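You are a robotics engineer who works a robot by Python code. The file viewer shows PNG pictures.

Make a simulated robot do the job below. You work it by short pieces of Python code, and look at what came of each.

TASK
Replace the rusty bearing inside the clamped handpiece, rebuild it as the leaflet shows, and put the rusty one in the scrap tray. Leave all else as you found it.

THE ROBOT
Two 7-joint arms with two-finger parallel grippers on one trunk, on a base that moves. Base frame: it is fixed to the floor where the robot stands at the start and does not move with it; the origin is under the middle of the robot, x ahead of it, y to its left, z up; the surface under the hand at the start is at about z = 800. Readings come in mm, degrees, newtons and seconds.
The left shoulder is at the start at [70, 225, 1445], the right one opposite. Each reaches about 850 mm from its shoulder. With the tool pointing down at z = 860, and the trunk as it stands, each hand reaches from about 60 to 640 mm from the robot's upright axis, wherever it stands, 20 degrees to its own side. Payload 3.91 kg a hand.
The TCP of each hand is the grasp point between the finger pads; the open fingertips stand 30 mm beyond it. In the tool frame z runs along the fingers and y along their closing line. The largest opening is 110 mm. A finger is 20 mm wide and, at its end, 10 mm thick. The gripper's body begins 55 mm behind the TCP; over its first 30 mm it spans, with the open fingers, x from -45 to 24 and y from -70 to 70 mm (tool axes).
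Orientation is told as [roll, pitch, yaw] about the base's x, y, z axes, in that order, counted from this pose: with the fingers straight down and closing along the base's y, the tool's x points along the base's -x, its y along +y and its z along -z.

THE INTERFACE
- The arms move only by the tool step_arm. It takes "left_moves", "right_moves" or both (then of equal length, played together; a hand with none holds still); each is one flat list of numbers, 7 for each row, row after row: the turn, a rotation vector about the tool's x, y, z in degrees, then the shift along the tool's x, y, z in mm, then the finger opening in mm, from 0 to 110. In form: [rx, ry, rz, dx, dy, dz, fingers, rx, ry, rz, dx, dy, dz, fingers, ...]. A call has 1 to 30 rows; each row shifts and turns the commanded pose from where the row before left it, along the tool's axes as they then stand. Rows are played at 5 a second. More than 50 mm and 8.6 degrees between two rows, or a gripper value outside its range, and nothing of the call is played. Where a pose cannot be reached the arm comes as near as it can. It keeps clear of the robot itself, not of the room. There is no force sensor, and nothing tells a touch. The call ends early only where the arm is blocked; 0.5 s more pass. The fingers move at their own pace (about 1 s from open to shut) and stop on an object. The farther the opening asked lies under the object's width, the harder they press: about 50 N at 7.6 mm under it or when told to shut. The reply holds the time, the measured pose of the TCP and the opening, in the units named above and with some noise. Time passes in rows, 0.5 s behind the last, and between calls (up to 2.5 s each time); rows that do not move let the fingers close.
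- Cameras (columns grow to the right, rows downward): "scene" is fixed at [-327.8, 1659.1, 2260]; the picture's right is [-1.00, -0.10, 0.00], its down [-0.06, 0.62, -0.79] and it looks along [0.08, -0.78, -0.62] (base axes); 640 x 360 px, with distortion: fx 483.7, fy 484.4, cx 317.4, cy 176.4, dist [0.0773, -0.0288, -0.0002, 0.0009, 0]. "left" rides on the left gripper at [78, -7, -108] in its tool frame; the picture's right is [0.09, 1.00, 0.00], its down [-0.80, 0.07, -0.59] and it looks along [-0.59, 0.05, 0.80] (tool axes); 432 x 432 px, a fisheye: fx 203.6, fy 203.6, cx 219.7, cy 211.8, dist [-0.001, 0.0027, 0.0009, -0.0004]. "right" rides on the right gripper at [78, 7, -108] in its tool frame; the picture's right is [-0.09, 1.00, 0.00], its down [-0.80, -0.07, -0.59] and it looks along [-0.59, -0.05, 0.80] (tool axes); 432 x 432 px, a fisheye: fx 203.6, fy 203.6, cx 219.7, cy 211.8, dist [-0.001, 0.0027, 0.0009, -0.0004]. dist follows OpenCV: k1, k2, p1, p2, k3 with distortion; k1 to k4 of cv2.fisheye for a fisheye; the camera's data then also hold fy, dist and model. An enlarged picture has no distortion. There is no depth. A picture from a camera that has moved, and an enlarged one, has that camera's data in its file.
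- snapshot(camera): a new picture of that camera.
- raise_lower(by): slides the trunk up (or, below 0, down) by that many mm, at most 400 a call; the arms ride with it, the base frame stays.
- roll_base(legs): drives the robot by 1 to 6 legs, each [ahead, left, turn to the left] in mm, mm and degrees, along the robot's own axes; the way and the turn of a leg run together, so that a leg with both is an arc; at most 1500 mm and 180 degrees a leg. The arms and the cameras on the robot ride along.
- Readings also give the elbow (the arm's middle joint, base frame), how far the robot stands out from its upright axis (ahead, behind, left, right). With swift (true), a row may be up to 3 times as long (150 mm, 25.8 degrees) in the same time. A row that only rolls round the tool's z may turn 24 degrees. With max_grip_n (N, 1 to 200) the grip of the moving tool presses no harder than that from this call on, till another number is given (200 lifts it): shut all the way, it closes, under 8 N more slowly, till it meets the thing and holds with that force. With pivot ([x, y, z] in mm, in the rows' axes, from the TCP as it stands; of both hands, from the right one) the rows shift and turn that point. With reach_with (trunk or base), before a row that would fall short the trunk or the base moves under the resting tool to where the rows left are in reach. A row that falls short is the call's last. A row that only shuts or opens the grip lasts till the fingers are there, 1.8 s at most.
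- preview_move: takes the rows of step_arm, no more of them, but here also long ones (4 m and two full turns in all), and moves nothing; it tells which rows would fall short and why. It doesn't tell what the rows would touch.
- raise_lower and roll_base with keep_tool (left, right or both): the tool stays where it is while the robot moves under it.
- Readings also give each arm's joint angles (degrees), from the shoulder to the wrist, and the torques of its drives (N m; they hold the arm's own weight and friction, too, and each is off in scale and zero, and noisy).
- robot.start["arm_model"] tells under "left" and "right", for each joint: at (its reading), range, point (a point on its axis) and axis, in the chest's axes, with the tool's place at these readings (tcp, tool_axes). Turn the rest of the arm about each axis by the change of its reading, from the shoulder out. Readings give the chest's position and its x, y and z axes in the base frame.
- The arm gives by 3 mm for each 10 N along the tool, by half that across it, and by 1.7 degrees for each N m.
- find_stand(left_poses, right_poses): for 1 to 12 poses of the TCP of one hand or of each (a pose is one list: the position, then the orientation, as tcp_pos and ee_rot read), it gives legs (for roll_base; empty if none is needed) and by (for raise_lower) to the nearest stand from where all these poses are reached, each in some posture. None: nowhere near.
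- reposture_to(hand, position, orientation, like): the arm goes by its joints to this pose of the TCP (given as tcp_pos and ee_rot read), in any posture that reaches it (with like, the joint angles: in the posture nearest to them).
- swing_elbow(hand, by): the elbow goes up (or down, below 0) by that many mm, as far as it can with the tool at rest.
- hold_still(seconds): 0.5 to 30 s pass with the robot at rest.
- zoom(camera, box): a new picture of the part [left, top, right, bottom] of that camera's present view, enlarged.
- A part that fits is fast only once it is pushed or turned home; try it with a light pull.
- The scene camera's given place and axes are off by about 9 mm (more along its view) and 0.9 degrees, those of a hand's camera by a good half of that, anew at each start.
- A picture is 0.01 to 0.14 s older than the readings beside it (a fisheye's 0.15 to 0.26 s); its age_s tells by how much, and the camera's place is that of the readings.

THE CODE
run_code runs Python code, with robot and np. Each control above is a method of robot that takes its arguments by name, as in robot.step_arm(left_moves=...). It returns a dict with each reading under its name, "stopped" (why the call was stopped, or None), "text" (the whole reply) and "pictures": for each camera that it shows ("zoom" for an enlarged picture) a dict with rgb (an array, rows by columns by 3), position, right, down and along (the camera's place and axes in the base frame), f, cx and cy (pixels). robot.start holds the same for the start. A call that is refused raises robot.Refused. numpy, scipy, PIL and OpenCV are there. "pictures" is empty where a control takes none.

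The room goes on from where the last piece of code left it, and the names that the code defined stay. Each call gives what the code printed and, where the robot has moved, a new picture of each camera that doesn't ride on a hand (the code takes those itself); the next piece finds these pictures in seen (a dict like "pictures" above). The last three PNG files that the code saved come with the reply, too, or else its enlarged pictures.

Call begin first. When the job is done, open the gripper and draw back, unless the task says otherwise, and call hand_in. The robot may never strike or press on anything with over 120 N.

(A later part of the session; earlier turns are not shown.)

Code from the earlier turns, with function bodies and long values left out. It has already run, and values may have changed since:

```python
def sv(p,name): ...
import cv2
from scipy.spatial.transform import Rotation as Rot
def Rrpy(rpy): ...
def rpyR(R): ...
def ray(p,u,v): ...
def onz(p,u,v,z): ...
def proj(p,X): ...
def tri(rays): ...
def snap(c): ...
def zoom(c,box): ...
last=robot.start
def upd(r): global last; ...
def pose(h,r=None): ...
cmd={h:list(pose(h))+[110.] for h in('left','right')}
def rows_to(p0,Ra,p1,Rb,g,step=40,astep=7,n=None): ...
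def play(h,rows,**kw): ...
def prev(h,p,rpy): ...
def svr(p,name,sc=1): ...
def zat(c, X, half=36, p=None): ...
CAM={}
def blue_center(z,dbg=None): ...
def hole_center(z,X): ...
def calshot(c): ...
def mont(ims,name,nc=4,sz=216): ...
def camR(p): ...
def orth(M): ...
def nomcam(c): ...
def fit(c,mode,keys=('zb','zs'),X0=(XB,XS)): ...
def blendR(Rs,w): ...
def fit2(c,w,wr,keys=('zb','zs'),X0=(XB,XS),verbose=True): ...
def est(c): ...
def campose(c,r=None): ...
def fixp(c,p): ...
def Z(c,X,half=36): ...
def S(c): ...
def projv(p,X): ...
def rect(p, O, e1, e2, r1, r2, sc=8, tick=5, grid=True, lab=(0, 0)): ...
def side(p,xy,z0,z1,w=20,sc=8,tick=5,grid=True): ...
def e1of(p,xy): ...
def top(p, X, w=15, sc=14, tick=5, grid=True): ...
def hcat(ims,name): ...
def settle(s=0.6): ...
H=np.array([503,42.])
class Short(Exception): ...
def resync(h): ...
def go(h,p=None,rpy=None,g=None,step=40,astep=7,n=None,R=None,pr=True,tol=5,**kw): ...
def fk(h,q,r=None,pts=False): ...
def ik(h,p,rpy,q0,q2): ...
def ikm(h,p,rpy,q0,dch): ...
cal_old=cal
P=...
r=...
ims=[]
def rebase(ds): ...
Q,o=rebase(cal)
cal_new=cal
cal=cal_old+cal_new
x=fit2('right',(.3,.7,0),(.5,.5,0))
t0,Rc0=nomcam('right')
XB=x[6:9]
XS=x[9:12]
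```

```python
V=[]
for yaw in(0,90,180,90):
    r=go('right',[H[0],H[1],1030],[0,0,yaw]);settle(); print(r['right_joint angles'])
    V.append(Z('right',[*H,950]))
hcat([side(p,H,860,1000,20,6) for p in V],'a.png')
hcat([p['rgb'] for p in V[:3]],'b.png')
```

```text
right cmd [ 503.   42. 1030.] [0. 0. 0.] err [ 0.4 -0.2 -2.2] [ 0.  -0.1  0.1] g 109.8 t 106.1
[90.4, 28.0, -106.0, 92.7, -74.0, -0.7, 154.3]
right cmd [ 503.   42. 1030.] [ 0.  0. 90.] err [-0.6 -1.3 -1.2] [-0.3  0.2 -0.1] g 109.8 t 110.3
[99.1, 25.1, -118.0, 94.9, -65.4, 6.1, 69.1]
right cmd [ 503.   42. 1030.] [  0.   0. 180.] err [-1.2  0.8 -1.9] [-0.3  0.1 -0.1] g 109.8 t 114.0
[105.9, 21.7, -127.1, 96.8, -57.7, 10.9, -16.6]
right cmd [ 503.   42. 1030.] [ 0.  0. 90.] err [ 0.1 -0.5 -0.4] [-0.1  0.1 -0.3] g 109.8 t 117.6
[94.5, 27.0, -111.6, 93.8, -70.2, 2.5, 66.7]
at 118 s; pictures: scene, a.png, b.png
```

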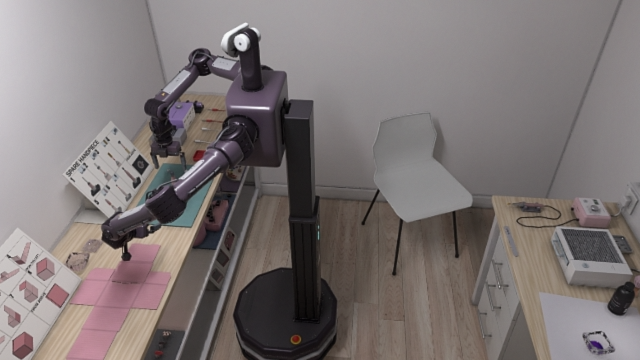

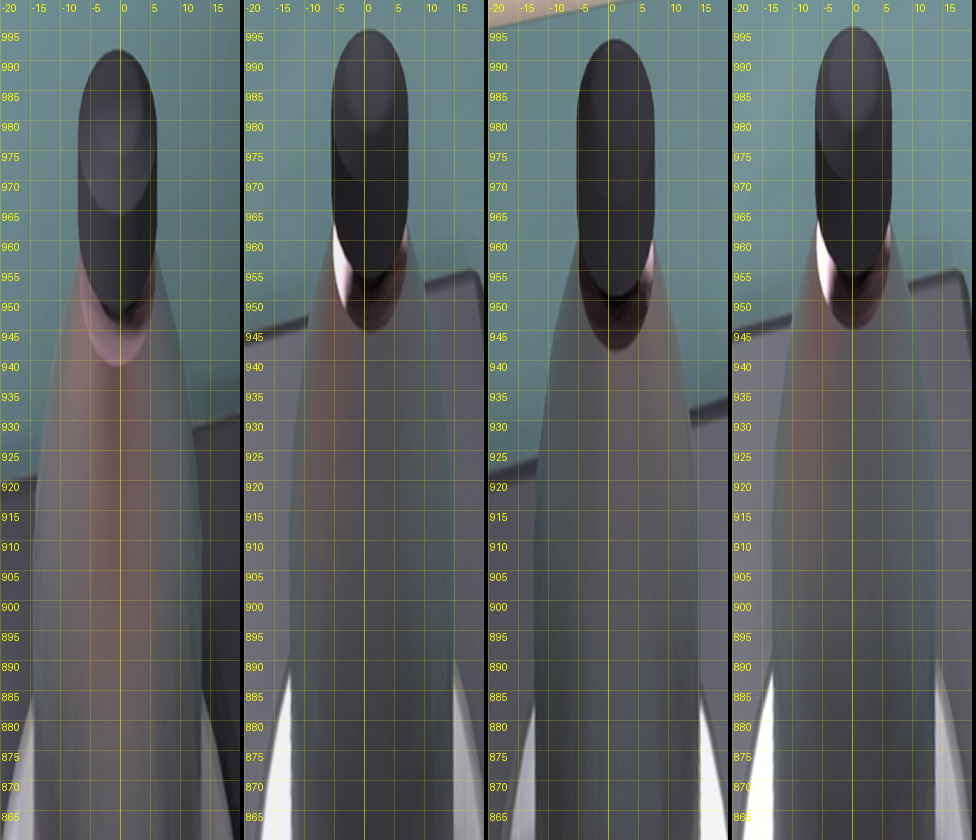

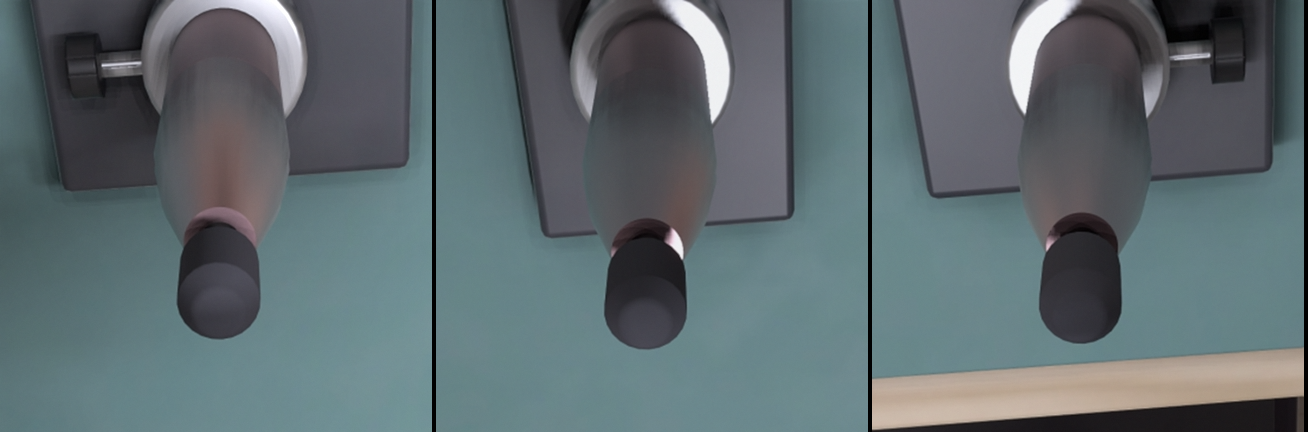

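```python
H=np.array([503.5,42.7])
go('right',[*H,1030],[0,0,0],g=30)
go('left',[503,300,975],[0,-58,-90])
r=go('left',[503,190,975]);settle();print(r['left_joint angles'])
zl=Z('left',[*H,960]);zl2=Z('left',[*H,890]);zl3=Z('left',[*H,830])
hcat([side(zl,H,920,1010,25,8),side(zl2,H,850,940,25,8),side(zl3,H,790,880,25,8)],'a.png')
pr_=S('right');sv(pr_,'b.png');print(zl['position'])
```

```text
right cmd [ 503.5   42.7 1030. ] [0. 0. 0.] err [-0.3 -0.7 -0.6] [0.  0.1 0. ] g 30.3 t 121.2
left cmd [503. 300. 975.] [ -0. -58. -90.] err [ 1.9  0.9 -0.1] [ 0.3  -0.11 -0.03] g 109.8 t 122.3
left cmd [503. 190. 975.] [ -0. -58. -90.] err [ 0.7  2.3 -0.1] [ 0.2  -0.05 -0.02] g 109.8 t 123.4
[65.8, 43.6, -102.2, 86.3, -21.0, 28.6, 45.2]
[496.48 323.76 966.4 ]
at 124 s; pictures: scene, a.png, b.png
```

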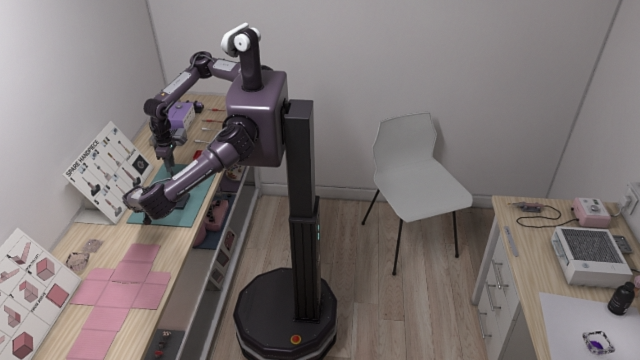

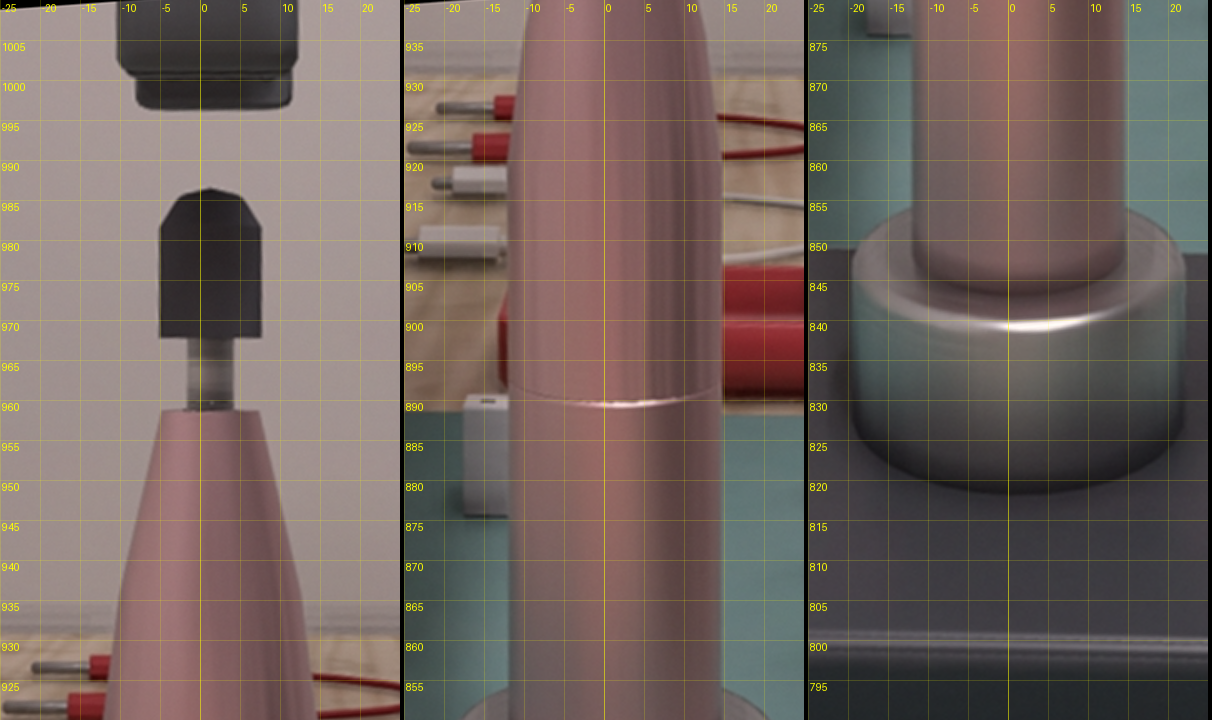

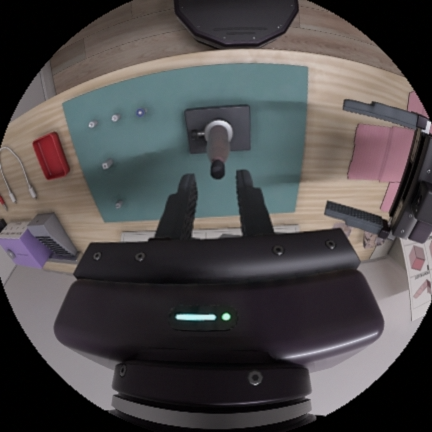

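```python
def shiftcam(c,dw):
    CAM[c][0]=CAM[c][0]+est(c)[1].T@np.array(dw,float)
shiftcam('left',[1.3,0,1.5])
t,R=est('right')
zf=Z('right',t+R@[0,0,30])
ims=[top(zf,t+R@[0,0,30],25,12)]
go('right',[480,-130,1030])
go('right',[480,-130,900]);settle()
p1=S('right')
pts={'brg':XB,'peg1':np.array([456,-129,826.]),'peg2':np.array([456,-179,826.]),'sock':XS}
print(onz(p1,191,220,826))
A={k:Z('right',v) for k,v in pts.items()}
go('right',[490,-130,900],[0,0,90]);settle()
B={k:Z('right',v) for k,v in pts.items()}
sv(p1,'a.png')
hcat(ims,'c.png')
hcat([side(A[k],v[:2],795,845,14,9) for k,v in pts.items()],'a.png')
hcat([side(B[k],v[:2],795,845,14,9) for k,v in pts.items()],'b.png')
```

```text
right cmd [ 480. -130. 1030.] [0. 0. 0.] err [-2.5 -2.5  0.3] [0.1 0.1 0.3] g 30.3 t 126.0
right cmd [ 480. -130.  900.] [0. 0. 0.] err [ 0.6 -0.5 -0.3] [-0.   0.2  0.3] g 30.3 t 127.3
[ 550.08 -167.04  826.  ]
right cmd [ 490. -130.  900.] [ 0.  0. 90.] err [-0.7  0.1 -2. ] [0.  0.  0.1] g 30.3 t 131.0
at 132 s; pictures: scene, c.png, a.png, b.png
```

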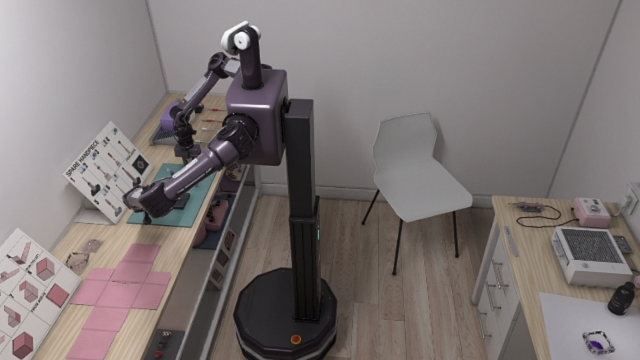

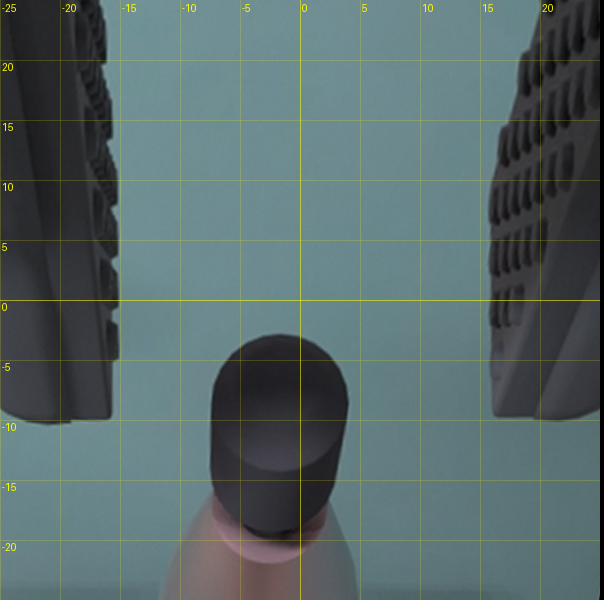

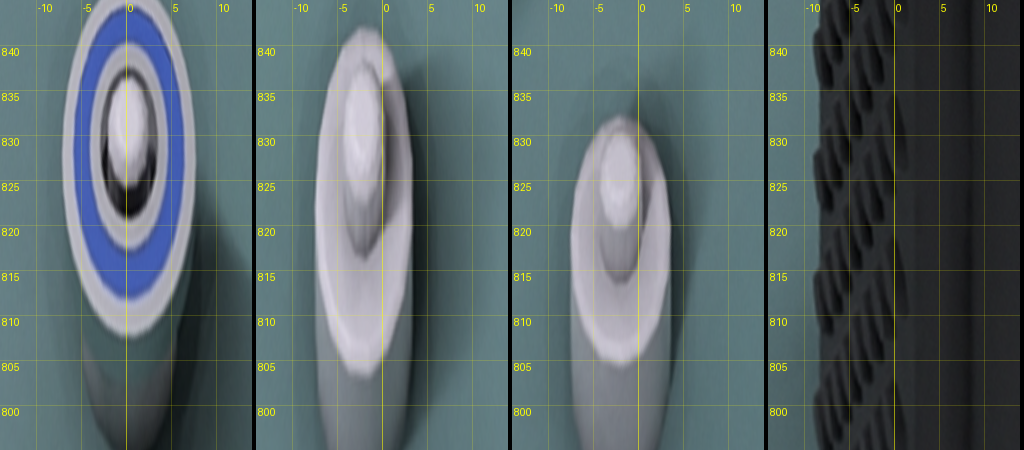

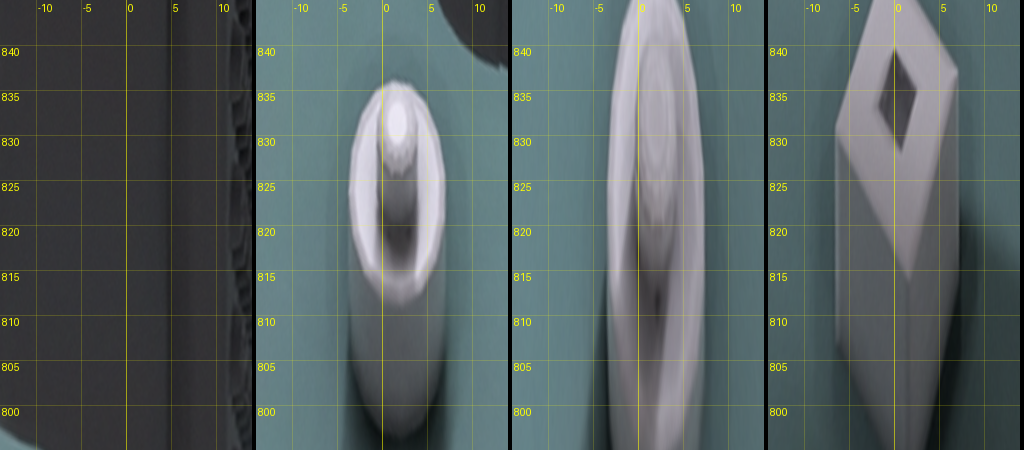

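```python
go('right',[520,-150,930],[0,0,0],g=60);settle()
PB=np.array([456.7,-77.4]);P1=np.array([457.1,-127.3]);P2=np.array([457.3,-177.5]);PS=XS[:2].copy()
p1=S('right');sv(p1,'b.png')
zl=Z('left',[*P1,820]);zl2=Z('left',[570,-168,820])
hcat([side(zl,PB,795,840,12,10),side(zl,P1,795,840,12,10),side(zl,P2,795,840,12,10),side(zl2,PS,795,840,12,10)],'a.png')
hcat([zl['rgb'][::-1,::-1].copy(),zl2['rgb'][::-1,::-1].copy()],'c.png')
```

```text
right cmd [ 520. -150.  930.] [0. 0. 0.] err [ 0.2 -0.8 -0.7] [-0.2  0.3  0.1] g 60.4 t 134.6
at 135 s; pictures: scene, b.png, a.png, c.png
```

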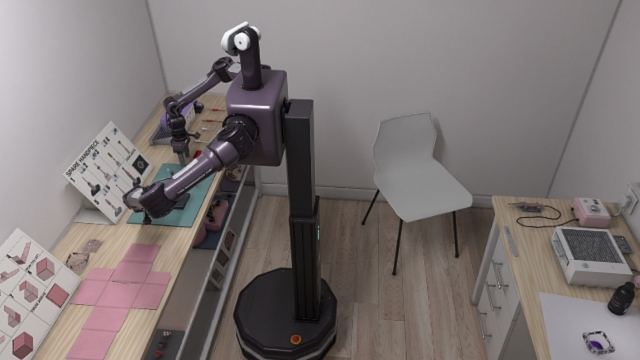

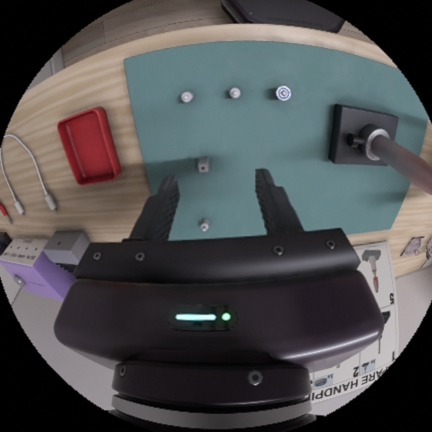

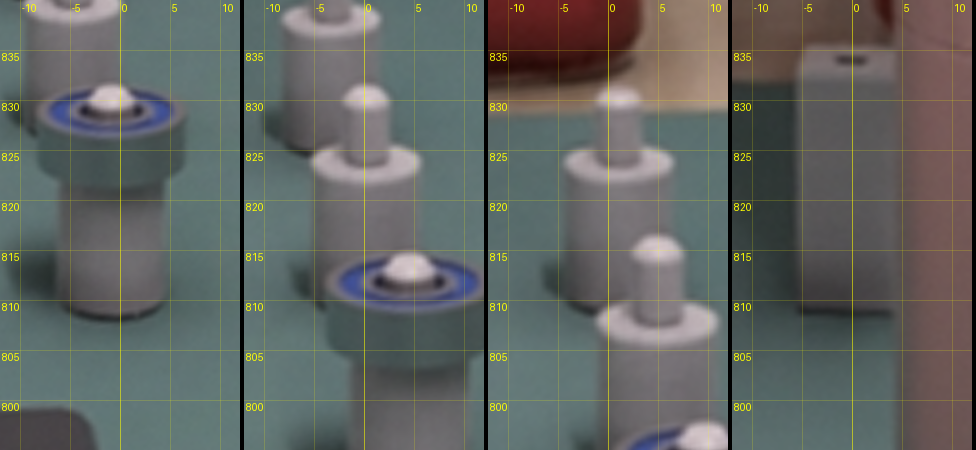

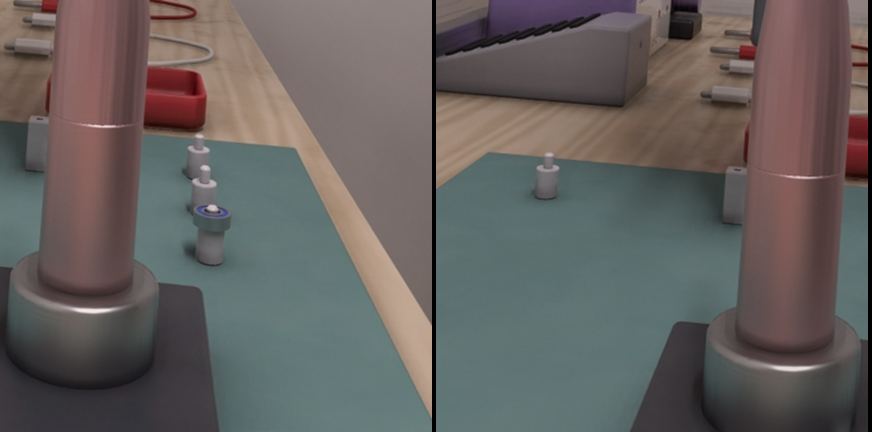

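```python
go('right',[520,-100,1035],g=30)
go('right',[*H,1035])
go('right',[*H,1002],step=15);settle()
def look(zc,w=20,h=25,sc=10,xy=None,name='a.png',topz=None):
    xy=H if xy is None else xy
    global zl,zr
    zl=Z('left',[*xy,zc]);zr=Z('right',[*xy,zc])
    ims=[side(zl,xy,zc-h,zc+h,w,sc),side(zr,xy,zc-h,zc+h,w,sc)]
    if topz is not None: ims.append(top(zr,[*xy,topz],w,sc))
    hcat(ims,name)
look(970)
```

```text
right cmd [ 520. -100. 1035.] [0. 0. 0.] err [-0.7 -0.5 -2.6] [-0.1  0.1  0. ] g 30.3 t 136.4
right cmd [ 503.5   42.7 1035. ] [0. 0. 0.] err [-0.2 -0.3 -1.2] [-0.1  0.2  0.1] g 30.3 t 138.3
right cmd [ 503.5   42.7 1002. ] [0. 0. 0.] err [ 0.2 -0.1 -0.2] [-0.2  0.2  0. ] g 30.3 t 139.3
at 140 s; pictures: scene, a.png
```

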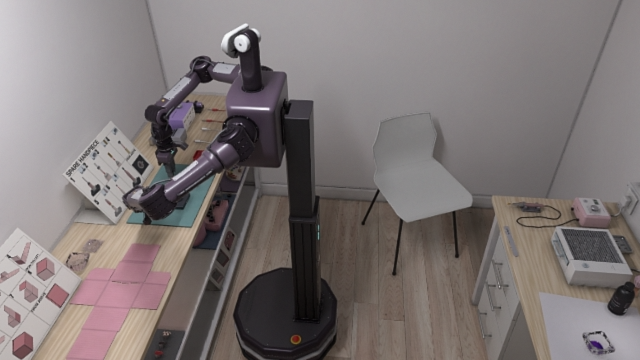

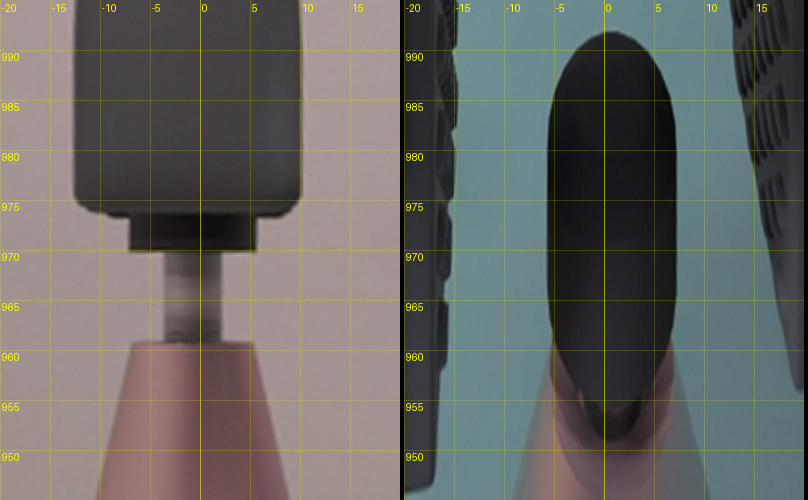

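```python
def grip(h,g,f=None):
    kw={} if f is None else dict(max_grip_n=f)
    r=upd(robot.step_arm(**{h+'_moves':[0,0,0,0,0,0,g]},**kw));cmd[h][2]=g
    r=settle(0.8);print('grip',r[h+'_grip_width'],'err',pose(h)[0]-cmd[h][0],r[h+'_joint torques']);return r
def tq(h='right'): return np.array(last[h+'_joint torques'])
go('right',[503.5,42.3,1001]);print(tq())
grip('right',0,25)
a0=side(Z('left',[*H,970]),H,945,995,20,10)
go('right',[503.5,42.3,1005],step=1);settle();print(tq())
a1=side(Z('left',[*H,970]),H,945,995,20,10)
hcat([a0,a1],'a.png')
```

```text
right cmd [ 503.5   42.3 1001. ] [0. 0. 0.] err [ 1.2 -0.2 -0.4] [-0.1  0.2  0. ] g 30.3 t 140.3
[17.54  0.12  7.44 -0.03  0.1  -0.15  0.1 ]
grip 11.7 err [ 0.3  1.2 -0.6] [17.49, 1.48, 6.82, -0.68, -0.07, -0.43, 0.12]
right cmd [ 503.5   42.3 1005. ] [0. 0. 0.] err [ 1.1 -0.8 -3. ] [-0.3  0.3  0.2] g 11.7 t 143.8
[19.78  1.31  8.5  -1.02 -0.14 -0.6   0.09]
at 144 s; pictures: scene, a.png
```

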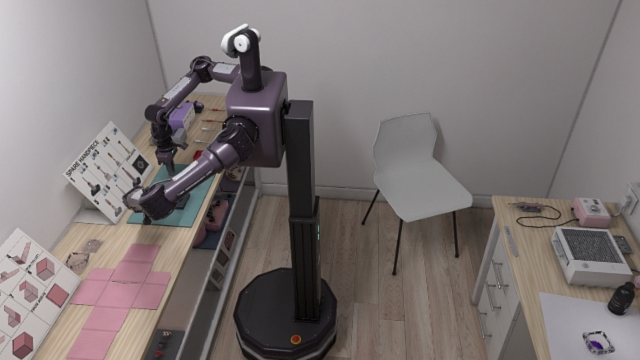

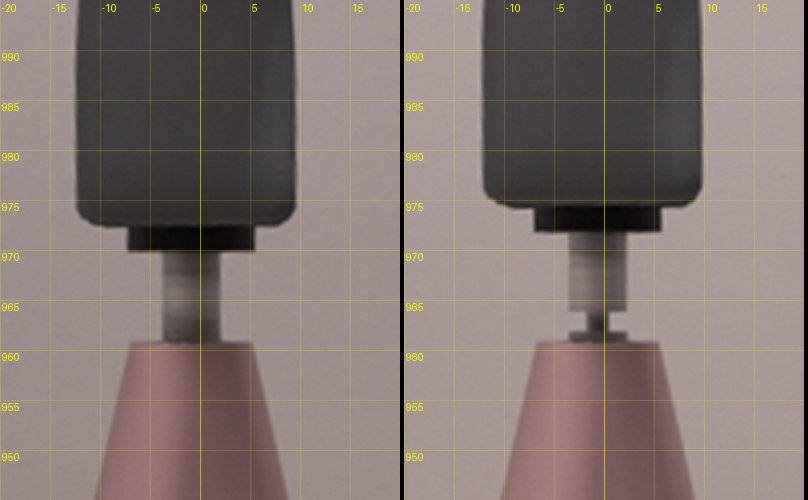

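```python
ims=[]
for z_ in(1011,1018,1028):
    go('right',[503.5,42.3,z_],step=1.5);settle();print(tq())
    ims.append(side(Z('left',[*H,975]),H,950,1005,15,12))
zr=Z('right',[*H,975]);ims.append(side(zr,H,950,1005,15,12))
hcat(ims,'a.png')
```

```text
right cmd [ 503.5   42.3 1011. ] [0. 0. 0.] err [ 1.6 -0.3 -2. ] [ 0.  -0.2  0.1] g 11.4 t 145.7
[19.84  1.28  8.23 -0.96 -0.24 -0.43  0.14]
right cmd [ 503.5   42.3 1018. ] [0. 0. 0.] err [-0.9 -0.1 -1.1] [-0.1 -0.2  0.2] g 11.4 t 147.6
[17.35  0.01  7.49 -0.12  0.05 -0.07  0.15]
right cmd [ 503.5   42.3 1028. ] [0. 0. 0.] err [-1.4 -0.3 -0.8] [-0.1 -0.2  0.2] g 11.4 t 150.0
[17.65  0.53  7.7  -0.47  0.1  -0.06  0.1 ]
at 151 s; pictures: scene, a.png
```

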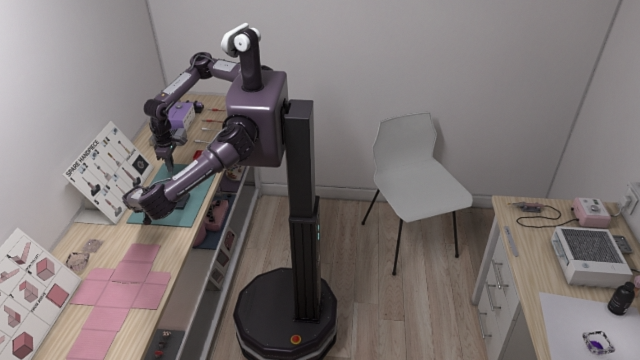

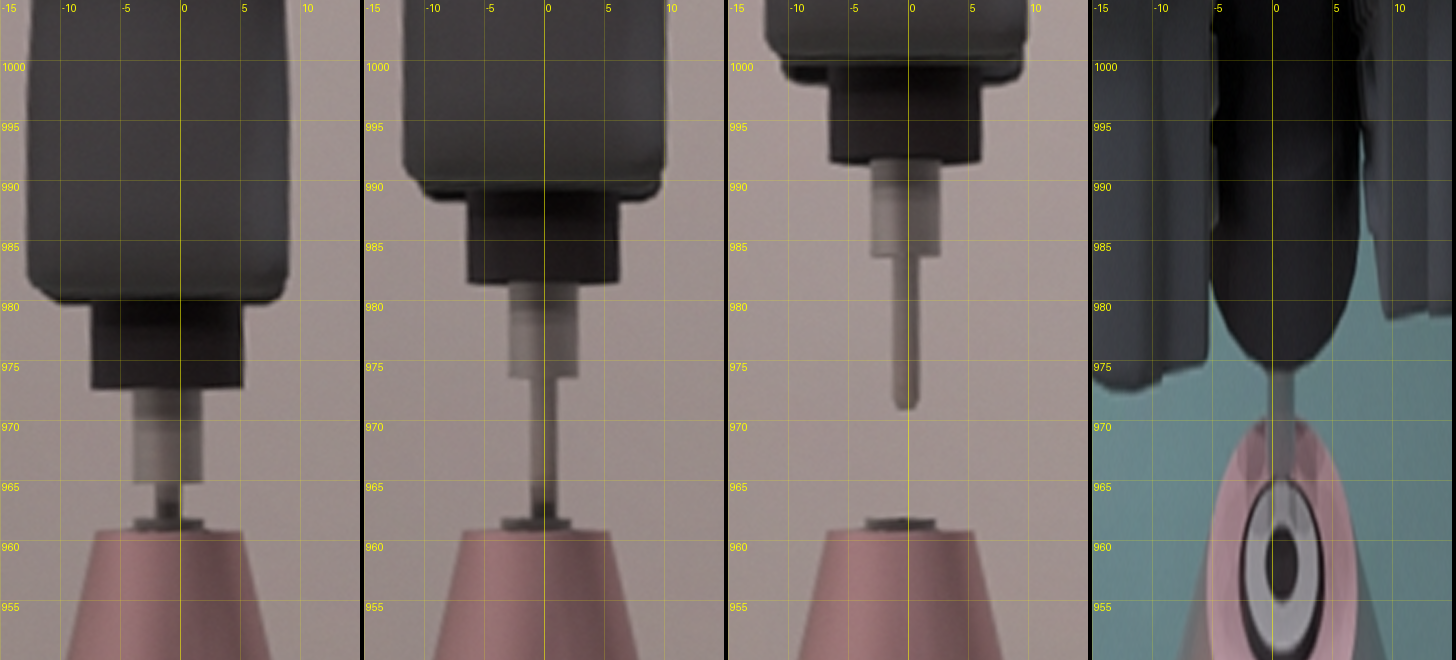

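```python
go('right',[503.5,42.3,1040],step=10)
go('right',[PS[0],PS[1],1040],step=30)
go('left',[565,190,900],step=30)
go('right',[PS[0],PS[1],896],step=25);settle()
look(835,12,20,16,PS,topz=832)
```

```text
right cmd [ 503.5   42.3 1040. ] [0. 0. 0.] err [ 0.2  0.4 -0.7] [-0.1 -0.1  0.2] g 11.4 t 151.5
right cmd [ 535.78 -167.82 1040.  ] [0. 0. 0.] err [-0.68  0.32 -1.6 ] [ 0.  -0.2  0.2] g 11.4 t 154.1
left cmd [565. 190. 900.] [ -0. -58. -90.] err [1.7 2.9 0.4] [ 0.4  -0.11  0.07] g 109.8 t 156.1
right cmd [ 535.78 -167.82  896.  ] [0. 0. 0.] err [-1.38 -0.08  0.5 ] [ 0.  -0.1  0.3] g 11.4 t 157.8
at 158 s; pictures: scene, a.png
```

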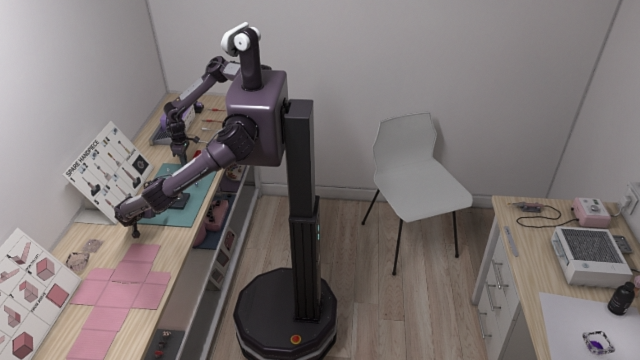

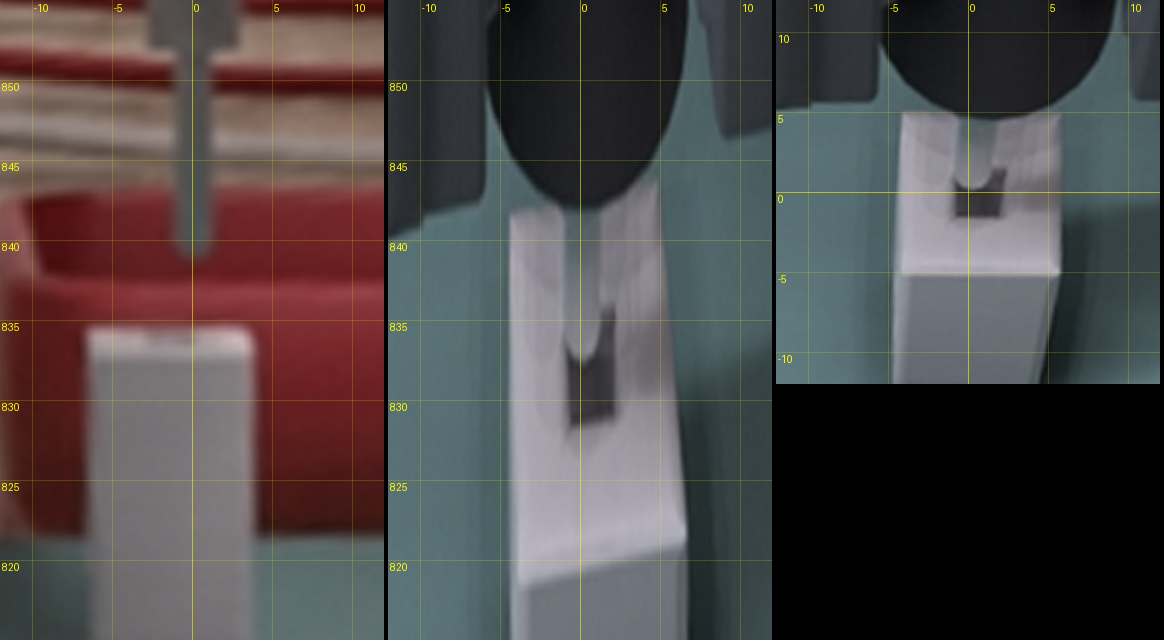

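```python
def nudge(dx=0,dy=0,dz=0,step=2,h='right',s=0.7,**kw):
    go(h,cmd[h][0]+np.array([dx,dy,dz]),step=step,**kw);settle(s)
nudge(1.4,-0.7,-3.5)
look(835,12,20,16,PS,topz=832)
```

```text
right cmd [ 537.18 -168.52  892.5 ] [0. 0. 0.] err [-0.58 -0.78 -0.7 ] [ 0.  -0.1  0.3] g 11.4 t 159.0
at 160 s; pictures: scene, a.png
```

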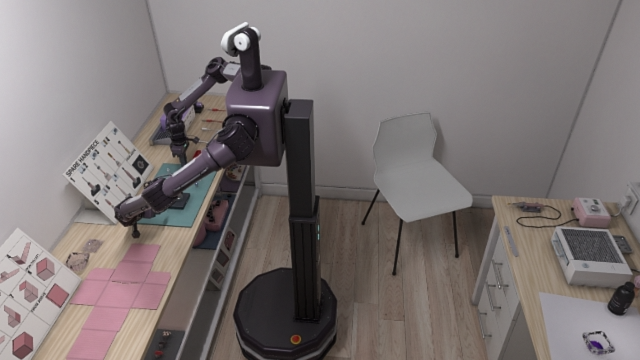

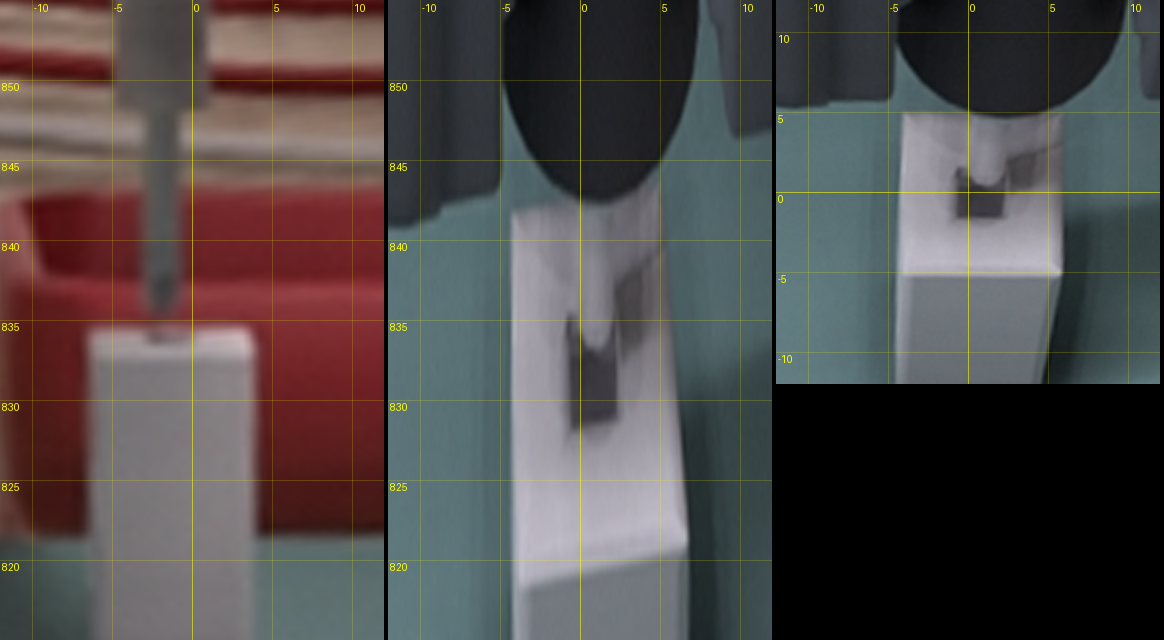

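```python
nudge(-0.4,0.25,0)
nudge(0,0,-5,step=1);print(tq())
look(835,12,20,16,PS,topz=832)
```

```text
right cmd [ 536.78 -168.27  892.5 ] [0. 0. 0.] err [0.22 1.27 0.1 ] [ 0.  -0.2  0.2] g 11.4 t 160.1
right cmd [ 536.78 -168.27  887.5 ] [0. 0. 0.] err [-0.48  0.47 -1.3 ] [ 0.  -0.1  0.2] g 11.4 t 162.2
[17.64  2.08  5.99 -1.04  0.08  0.01  0.1 ]
at 163 s; pictures: scene, a.png
```

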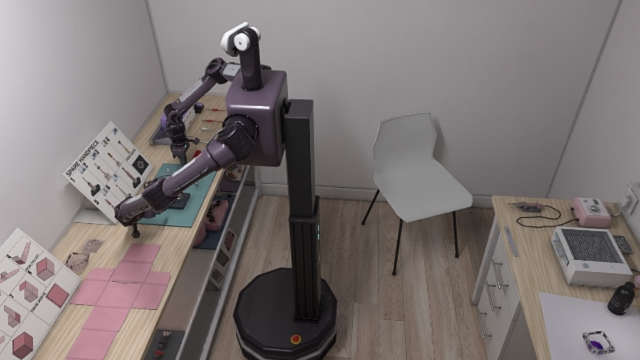

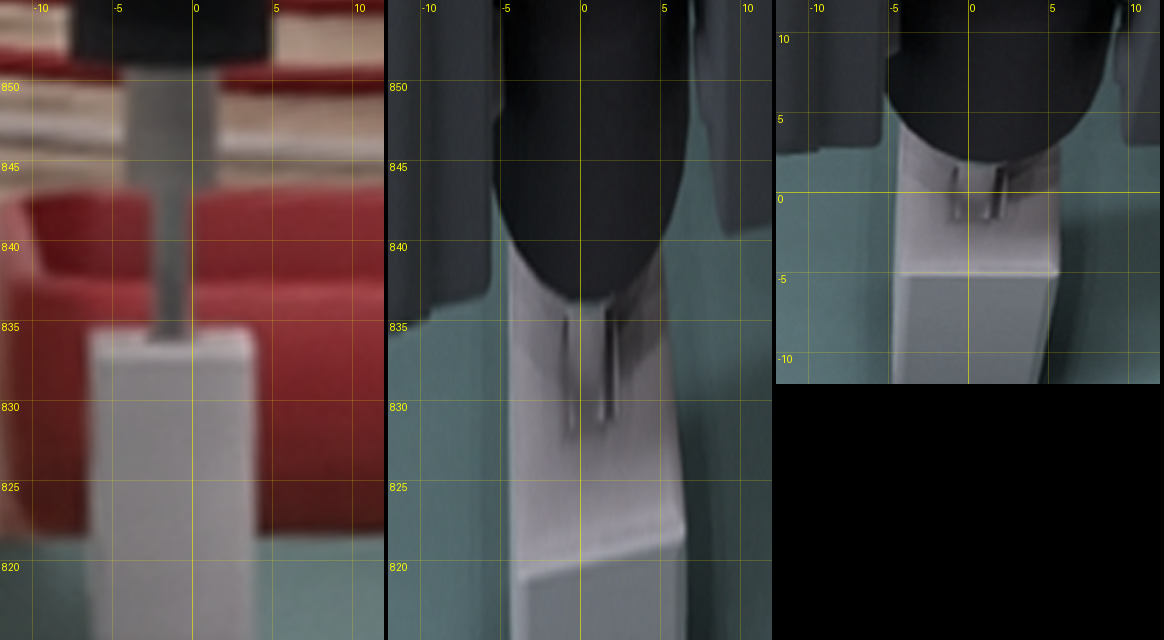

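```python
nudge(0,-0.1,-9.3,step=1.5);print(tq())
a0=side(Z('left',[*PS,845]),PS,820,870,15,12)
BITPOSE=cmd['right'][0].copy()
grip('right',30)
nudge(0,0,30,step=8)
a1=side(Z('left',[*PS,845]),PS,820,870,15,12)
hcat([a0,a1],'a.png')
```

```text
right cmd [ 536.78 -168.37  878.2 ] [0. 0. 0.] err [-0.18  0.67  0.9 ] [ 0.  -0.1  0.2] g 11.4 t 164.5
[17.81  2.18  5.76 -0.8   0.02 -0.07  0.11]
grip 30.6 err [-0.58  0.37  0.9 ] [17.77, 2.01, 5.46, -0.93, 0.04, -0.13, 0.08]
right cmd [ 536.78 -168.37  908.2 ] [0. 0. 0.] err [-1.08  0.87  0.4 ] [ 0.  -0.2  0.2] g 30.6 t 167.8
at 169 s; pictures: scene, a.png
```

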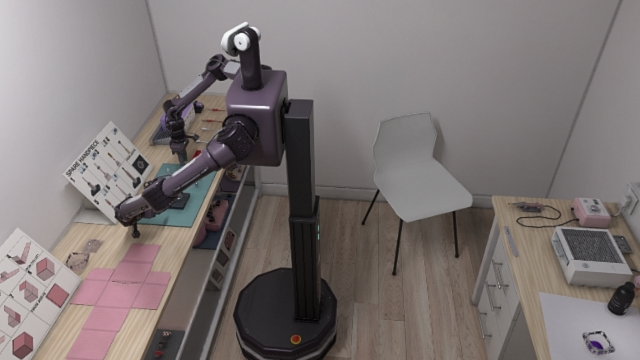

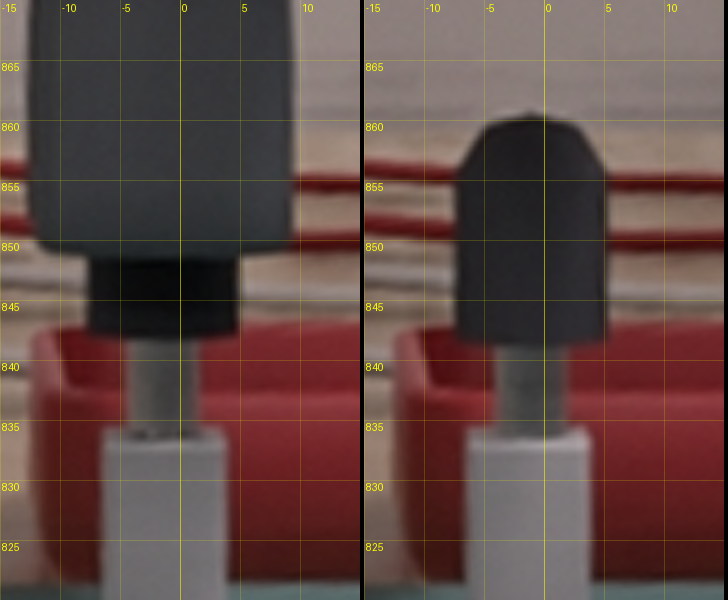

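```python
go('right',[*PS,1020],g=50)
go('left',[503,195,935],step=30)
H=np.array([503.7,42.3])
go('right',[*H,1020]);settle()
zr=Z('right',[*H,960]);t0_=top(zr,[*H,961.3],12,16)
go('right',[*H,930],step=15);settle()
look(905,25,30,10)
t0_.save('b.png')
ps0=Z('left',[*H,830],50)
```

```text
right cmd [ 535.78 -167.82 1020.  ] [0. 0. 0.] err [-0.38  0.72  0.4 ] [0.1 0.  0.1] g 50.4 t 169.7
left cmd [503. 195. 935.] [ -0. -58. -90.] err [1.  1.8 0.1] [ 0.3  -0.11 -0.03] g 109.8 t 170.8
right cmd [ 503.7   42.3 1020. ] [0. 0. 0.] err [0.  0.6 0. ] [0.  0.  0.1] g 50.4 t 173.1
right cmd [503.7  42.3 930. ] [0. 0. 0.] err [ 1.8 -0.8 -0.5] [0.  0.  0.1] g 50.4 t 175.4
at 176 s; pictures: scene, a.png, b.png
```

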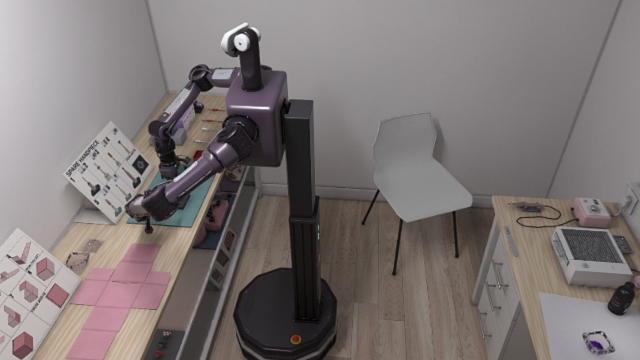

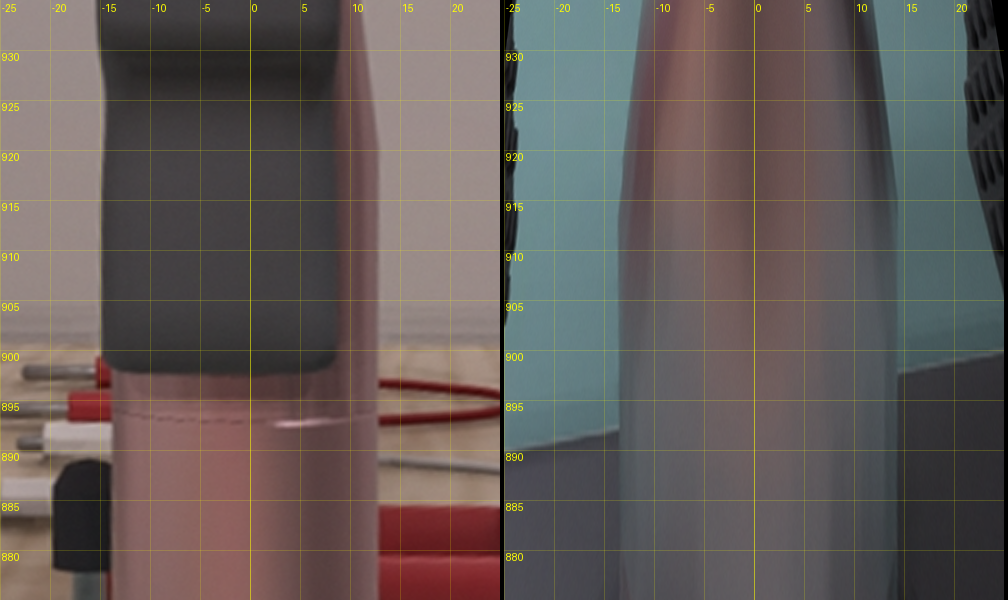

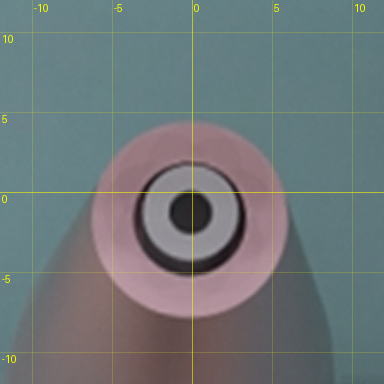

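```python
nudge(-1.6,0,0);print(tq())
grip('right',0,45)
a0=side(Z('left',[*H,905]),H,875,935,20,10)
nudge(0,0,3,step=1);print(tq())
a1=side(Z('left',[*H,905]),H,875,935,20,10)
hcat([a0,a1],'a.png')
```

```text
right cmd [502.1  42.3 930. ] [0. 0. 0.] err [ 0.9 -0.7 -1.4] [0.  0.  0.1] g 50.4 t 176.7
[17.77 -0.12  6.74  0.15  0.08 -0.09  0.12]
grip 25.8 err [ 0.6 -0.1 -1.3] [19.07, 0.15, 7.07, -0.43, -0.05, -0.26, 0.09]
right cmd [502.1  42.3 933. ] [0. 0. 0.] err [ 0.6  0.  -4.2] [0.  0.  0.3] g 25.8 t 179.9
[22.34 -0.06  9.34 -0.09  0.1  -0.14  0.12]
at 181 s; pictures: scene, a.png
```

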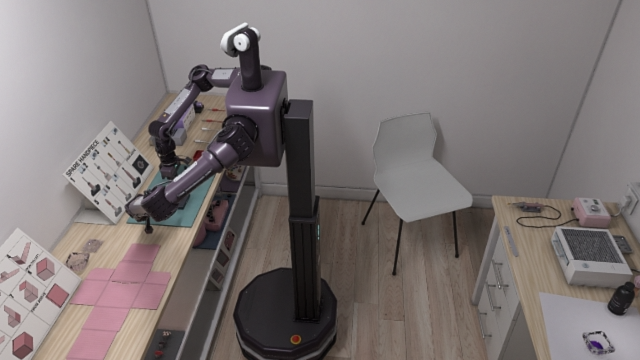

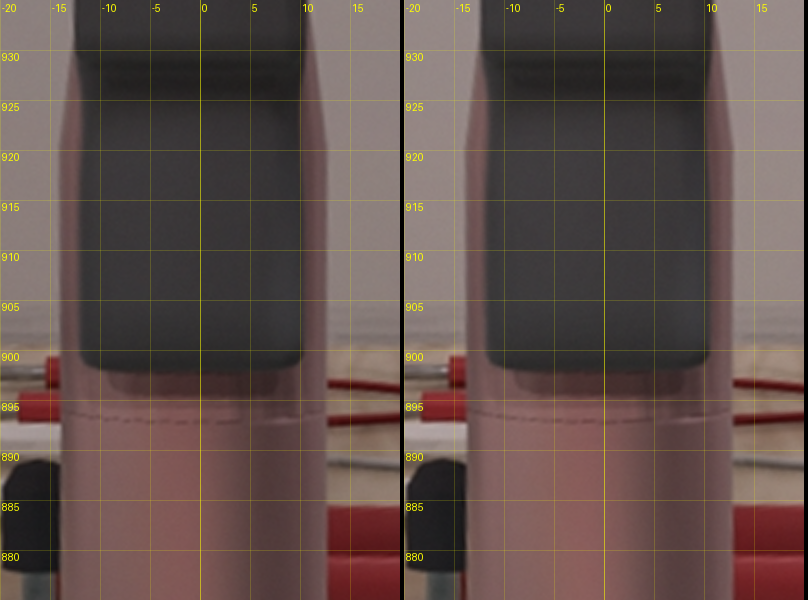

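```python
nudge(0,0,-2.5,step=1)
yaw=0
def turn(dy,astep=4,dz=0,pr=True):
    global yaw
    p0,Ra,g=cmd['right']
    Rb=Rot.from_euler('z',dy,degrees=True).as_matrix()@Ra
    r=go('right',p0+[0,0,dz],R=Rb,astep=astep,pr=False);yaw+=dy
    t,Rm=pose('right')
    if pr: print('yaw',yaw,'z',cmd['right'][0][2],'err',t-cmd['right'][0],np.degrees(Rot.from_matrix(Rm@Rb.T).as_rotvec()),'g',r['right_grip_width'],tq(),r['right_joint angles'][6])
for d in(2,3,5,10): turn(d,astep=2)
a1=side(Z('left',[*H,905]),H,875,935,20,10)
ps1=Z('left',[*H,830],50)
hcat([a1,ps0['rgb'][::-1,::-1].copy(),ps1['rgb'][::-1,::-1].copy()],'a.png')
```

```text
right cmd [502.1  42.3 930.5] [0. 0. 0.] err [ 0.3  0.  -1.6] [ 0.  -0.2  0.2] g 25.8 t 181.9
yaw 2 z 930.5 err [ 0.5  0.8 -2.3] [-0.1 -0.  -0.7] g 25.8 [20.68  0.62  8.    0.66 -0.29  0.08 -0.07] 149.0
yaw 5 z 930.5 err [ 0.   0.8 -2.2] [ 0.   0.  -0.5] g 25.7 [20.66  0.82  7.66  0.82 -0.35  0.16 -0.12] 145.9
yaw 10 z 930.5 err [-1.6 -0.1 -1. ] [ 0.02 -0.1  -0.  ] g 25.8 [20.96  0.45  7.59 -0.36 -0.33 -0.22 -0.03] 141.0
yaw 20 z 930.5 err [-0.8 -0.7 -1.1] [-0.13  0.06 -0.3 ] g 25.3 [21.12  0.04  8.81 -0.6   0.46 -0.23 -0.08] 133.0
at 186 s; pictures: scene, a.png
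```

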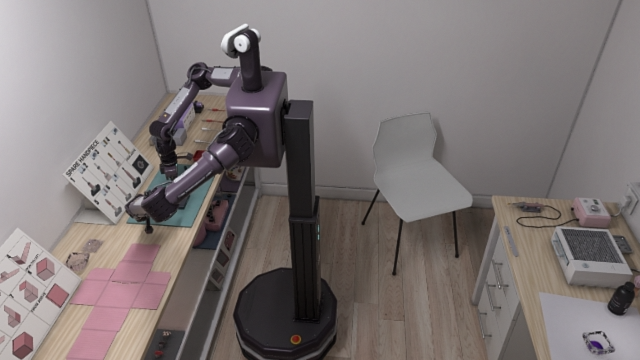

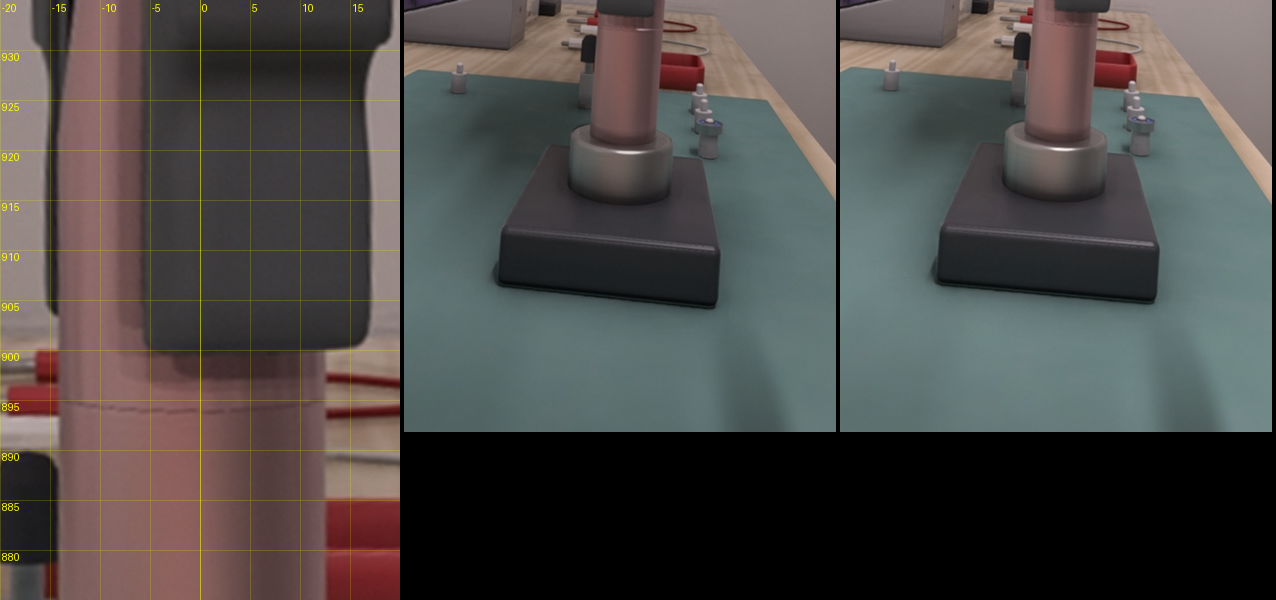

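```python
hcat([top(ps0,[*H,829],60,5,10),top(ps1,[*H,829],60,5,10)],'a.png')
settle();print(tq())
n0=zoom('right',[185,150,257,222]); b0=zoom('left',[180,110,252,182])
turn(8,astep=2);settle();print(tq())
n1=zoom('right',[185,150,257,222]); b1=zoom('left',[180,110,252,182])
hcat([n0['rgb'],n1['rgb']],'b.png');hcat([b0['rgb'][::-1,::-1].copy(),b1['rgb'][::-1,::-1].copy()],'c.png')
```

```text
[21.13 -0.16  8.81 -0.15  0.34 -0.2  -0.04]
yaw 28 z 930.5 err [ 0.8 -0.5 -1.7] [-0.18  0.13 -0.2 ] g 25.3 [19.82 -0.52  7.44  0.54 -0.23  0.2  -0.1 ] 125.6
[19.94  0.09  7.87  0.97 -0.3   0.39 -0.06]
at 188 s; pictures: scene, a.png, b.png, c.png
```

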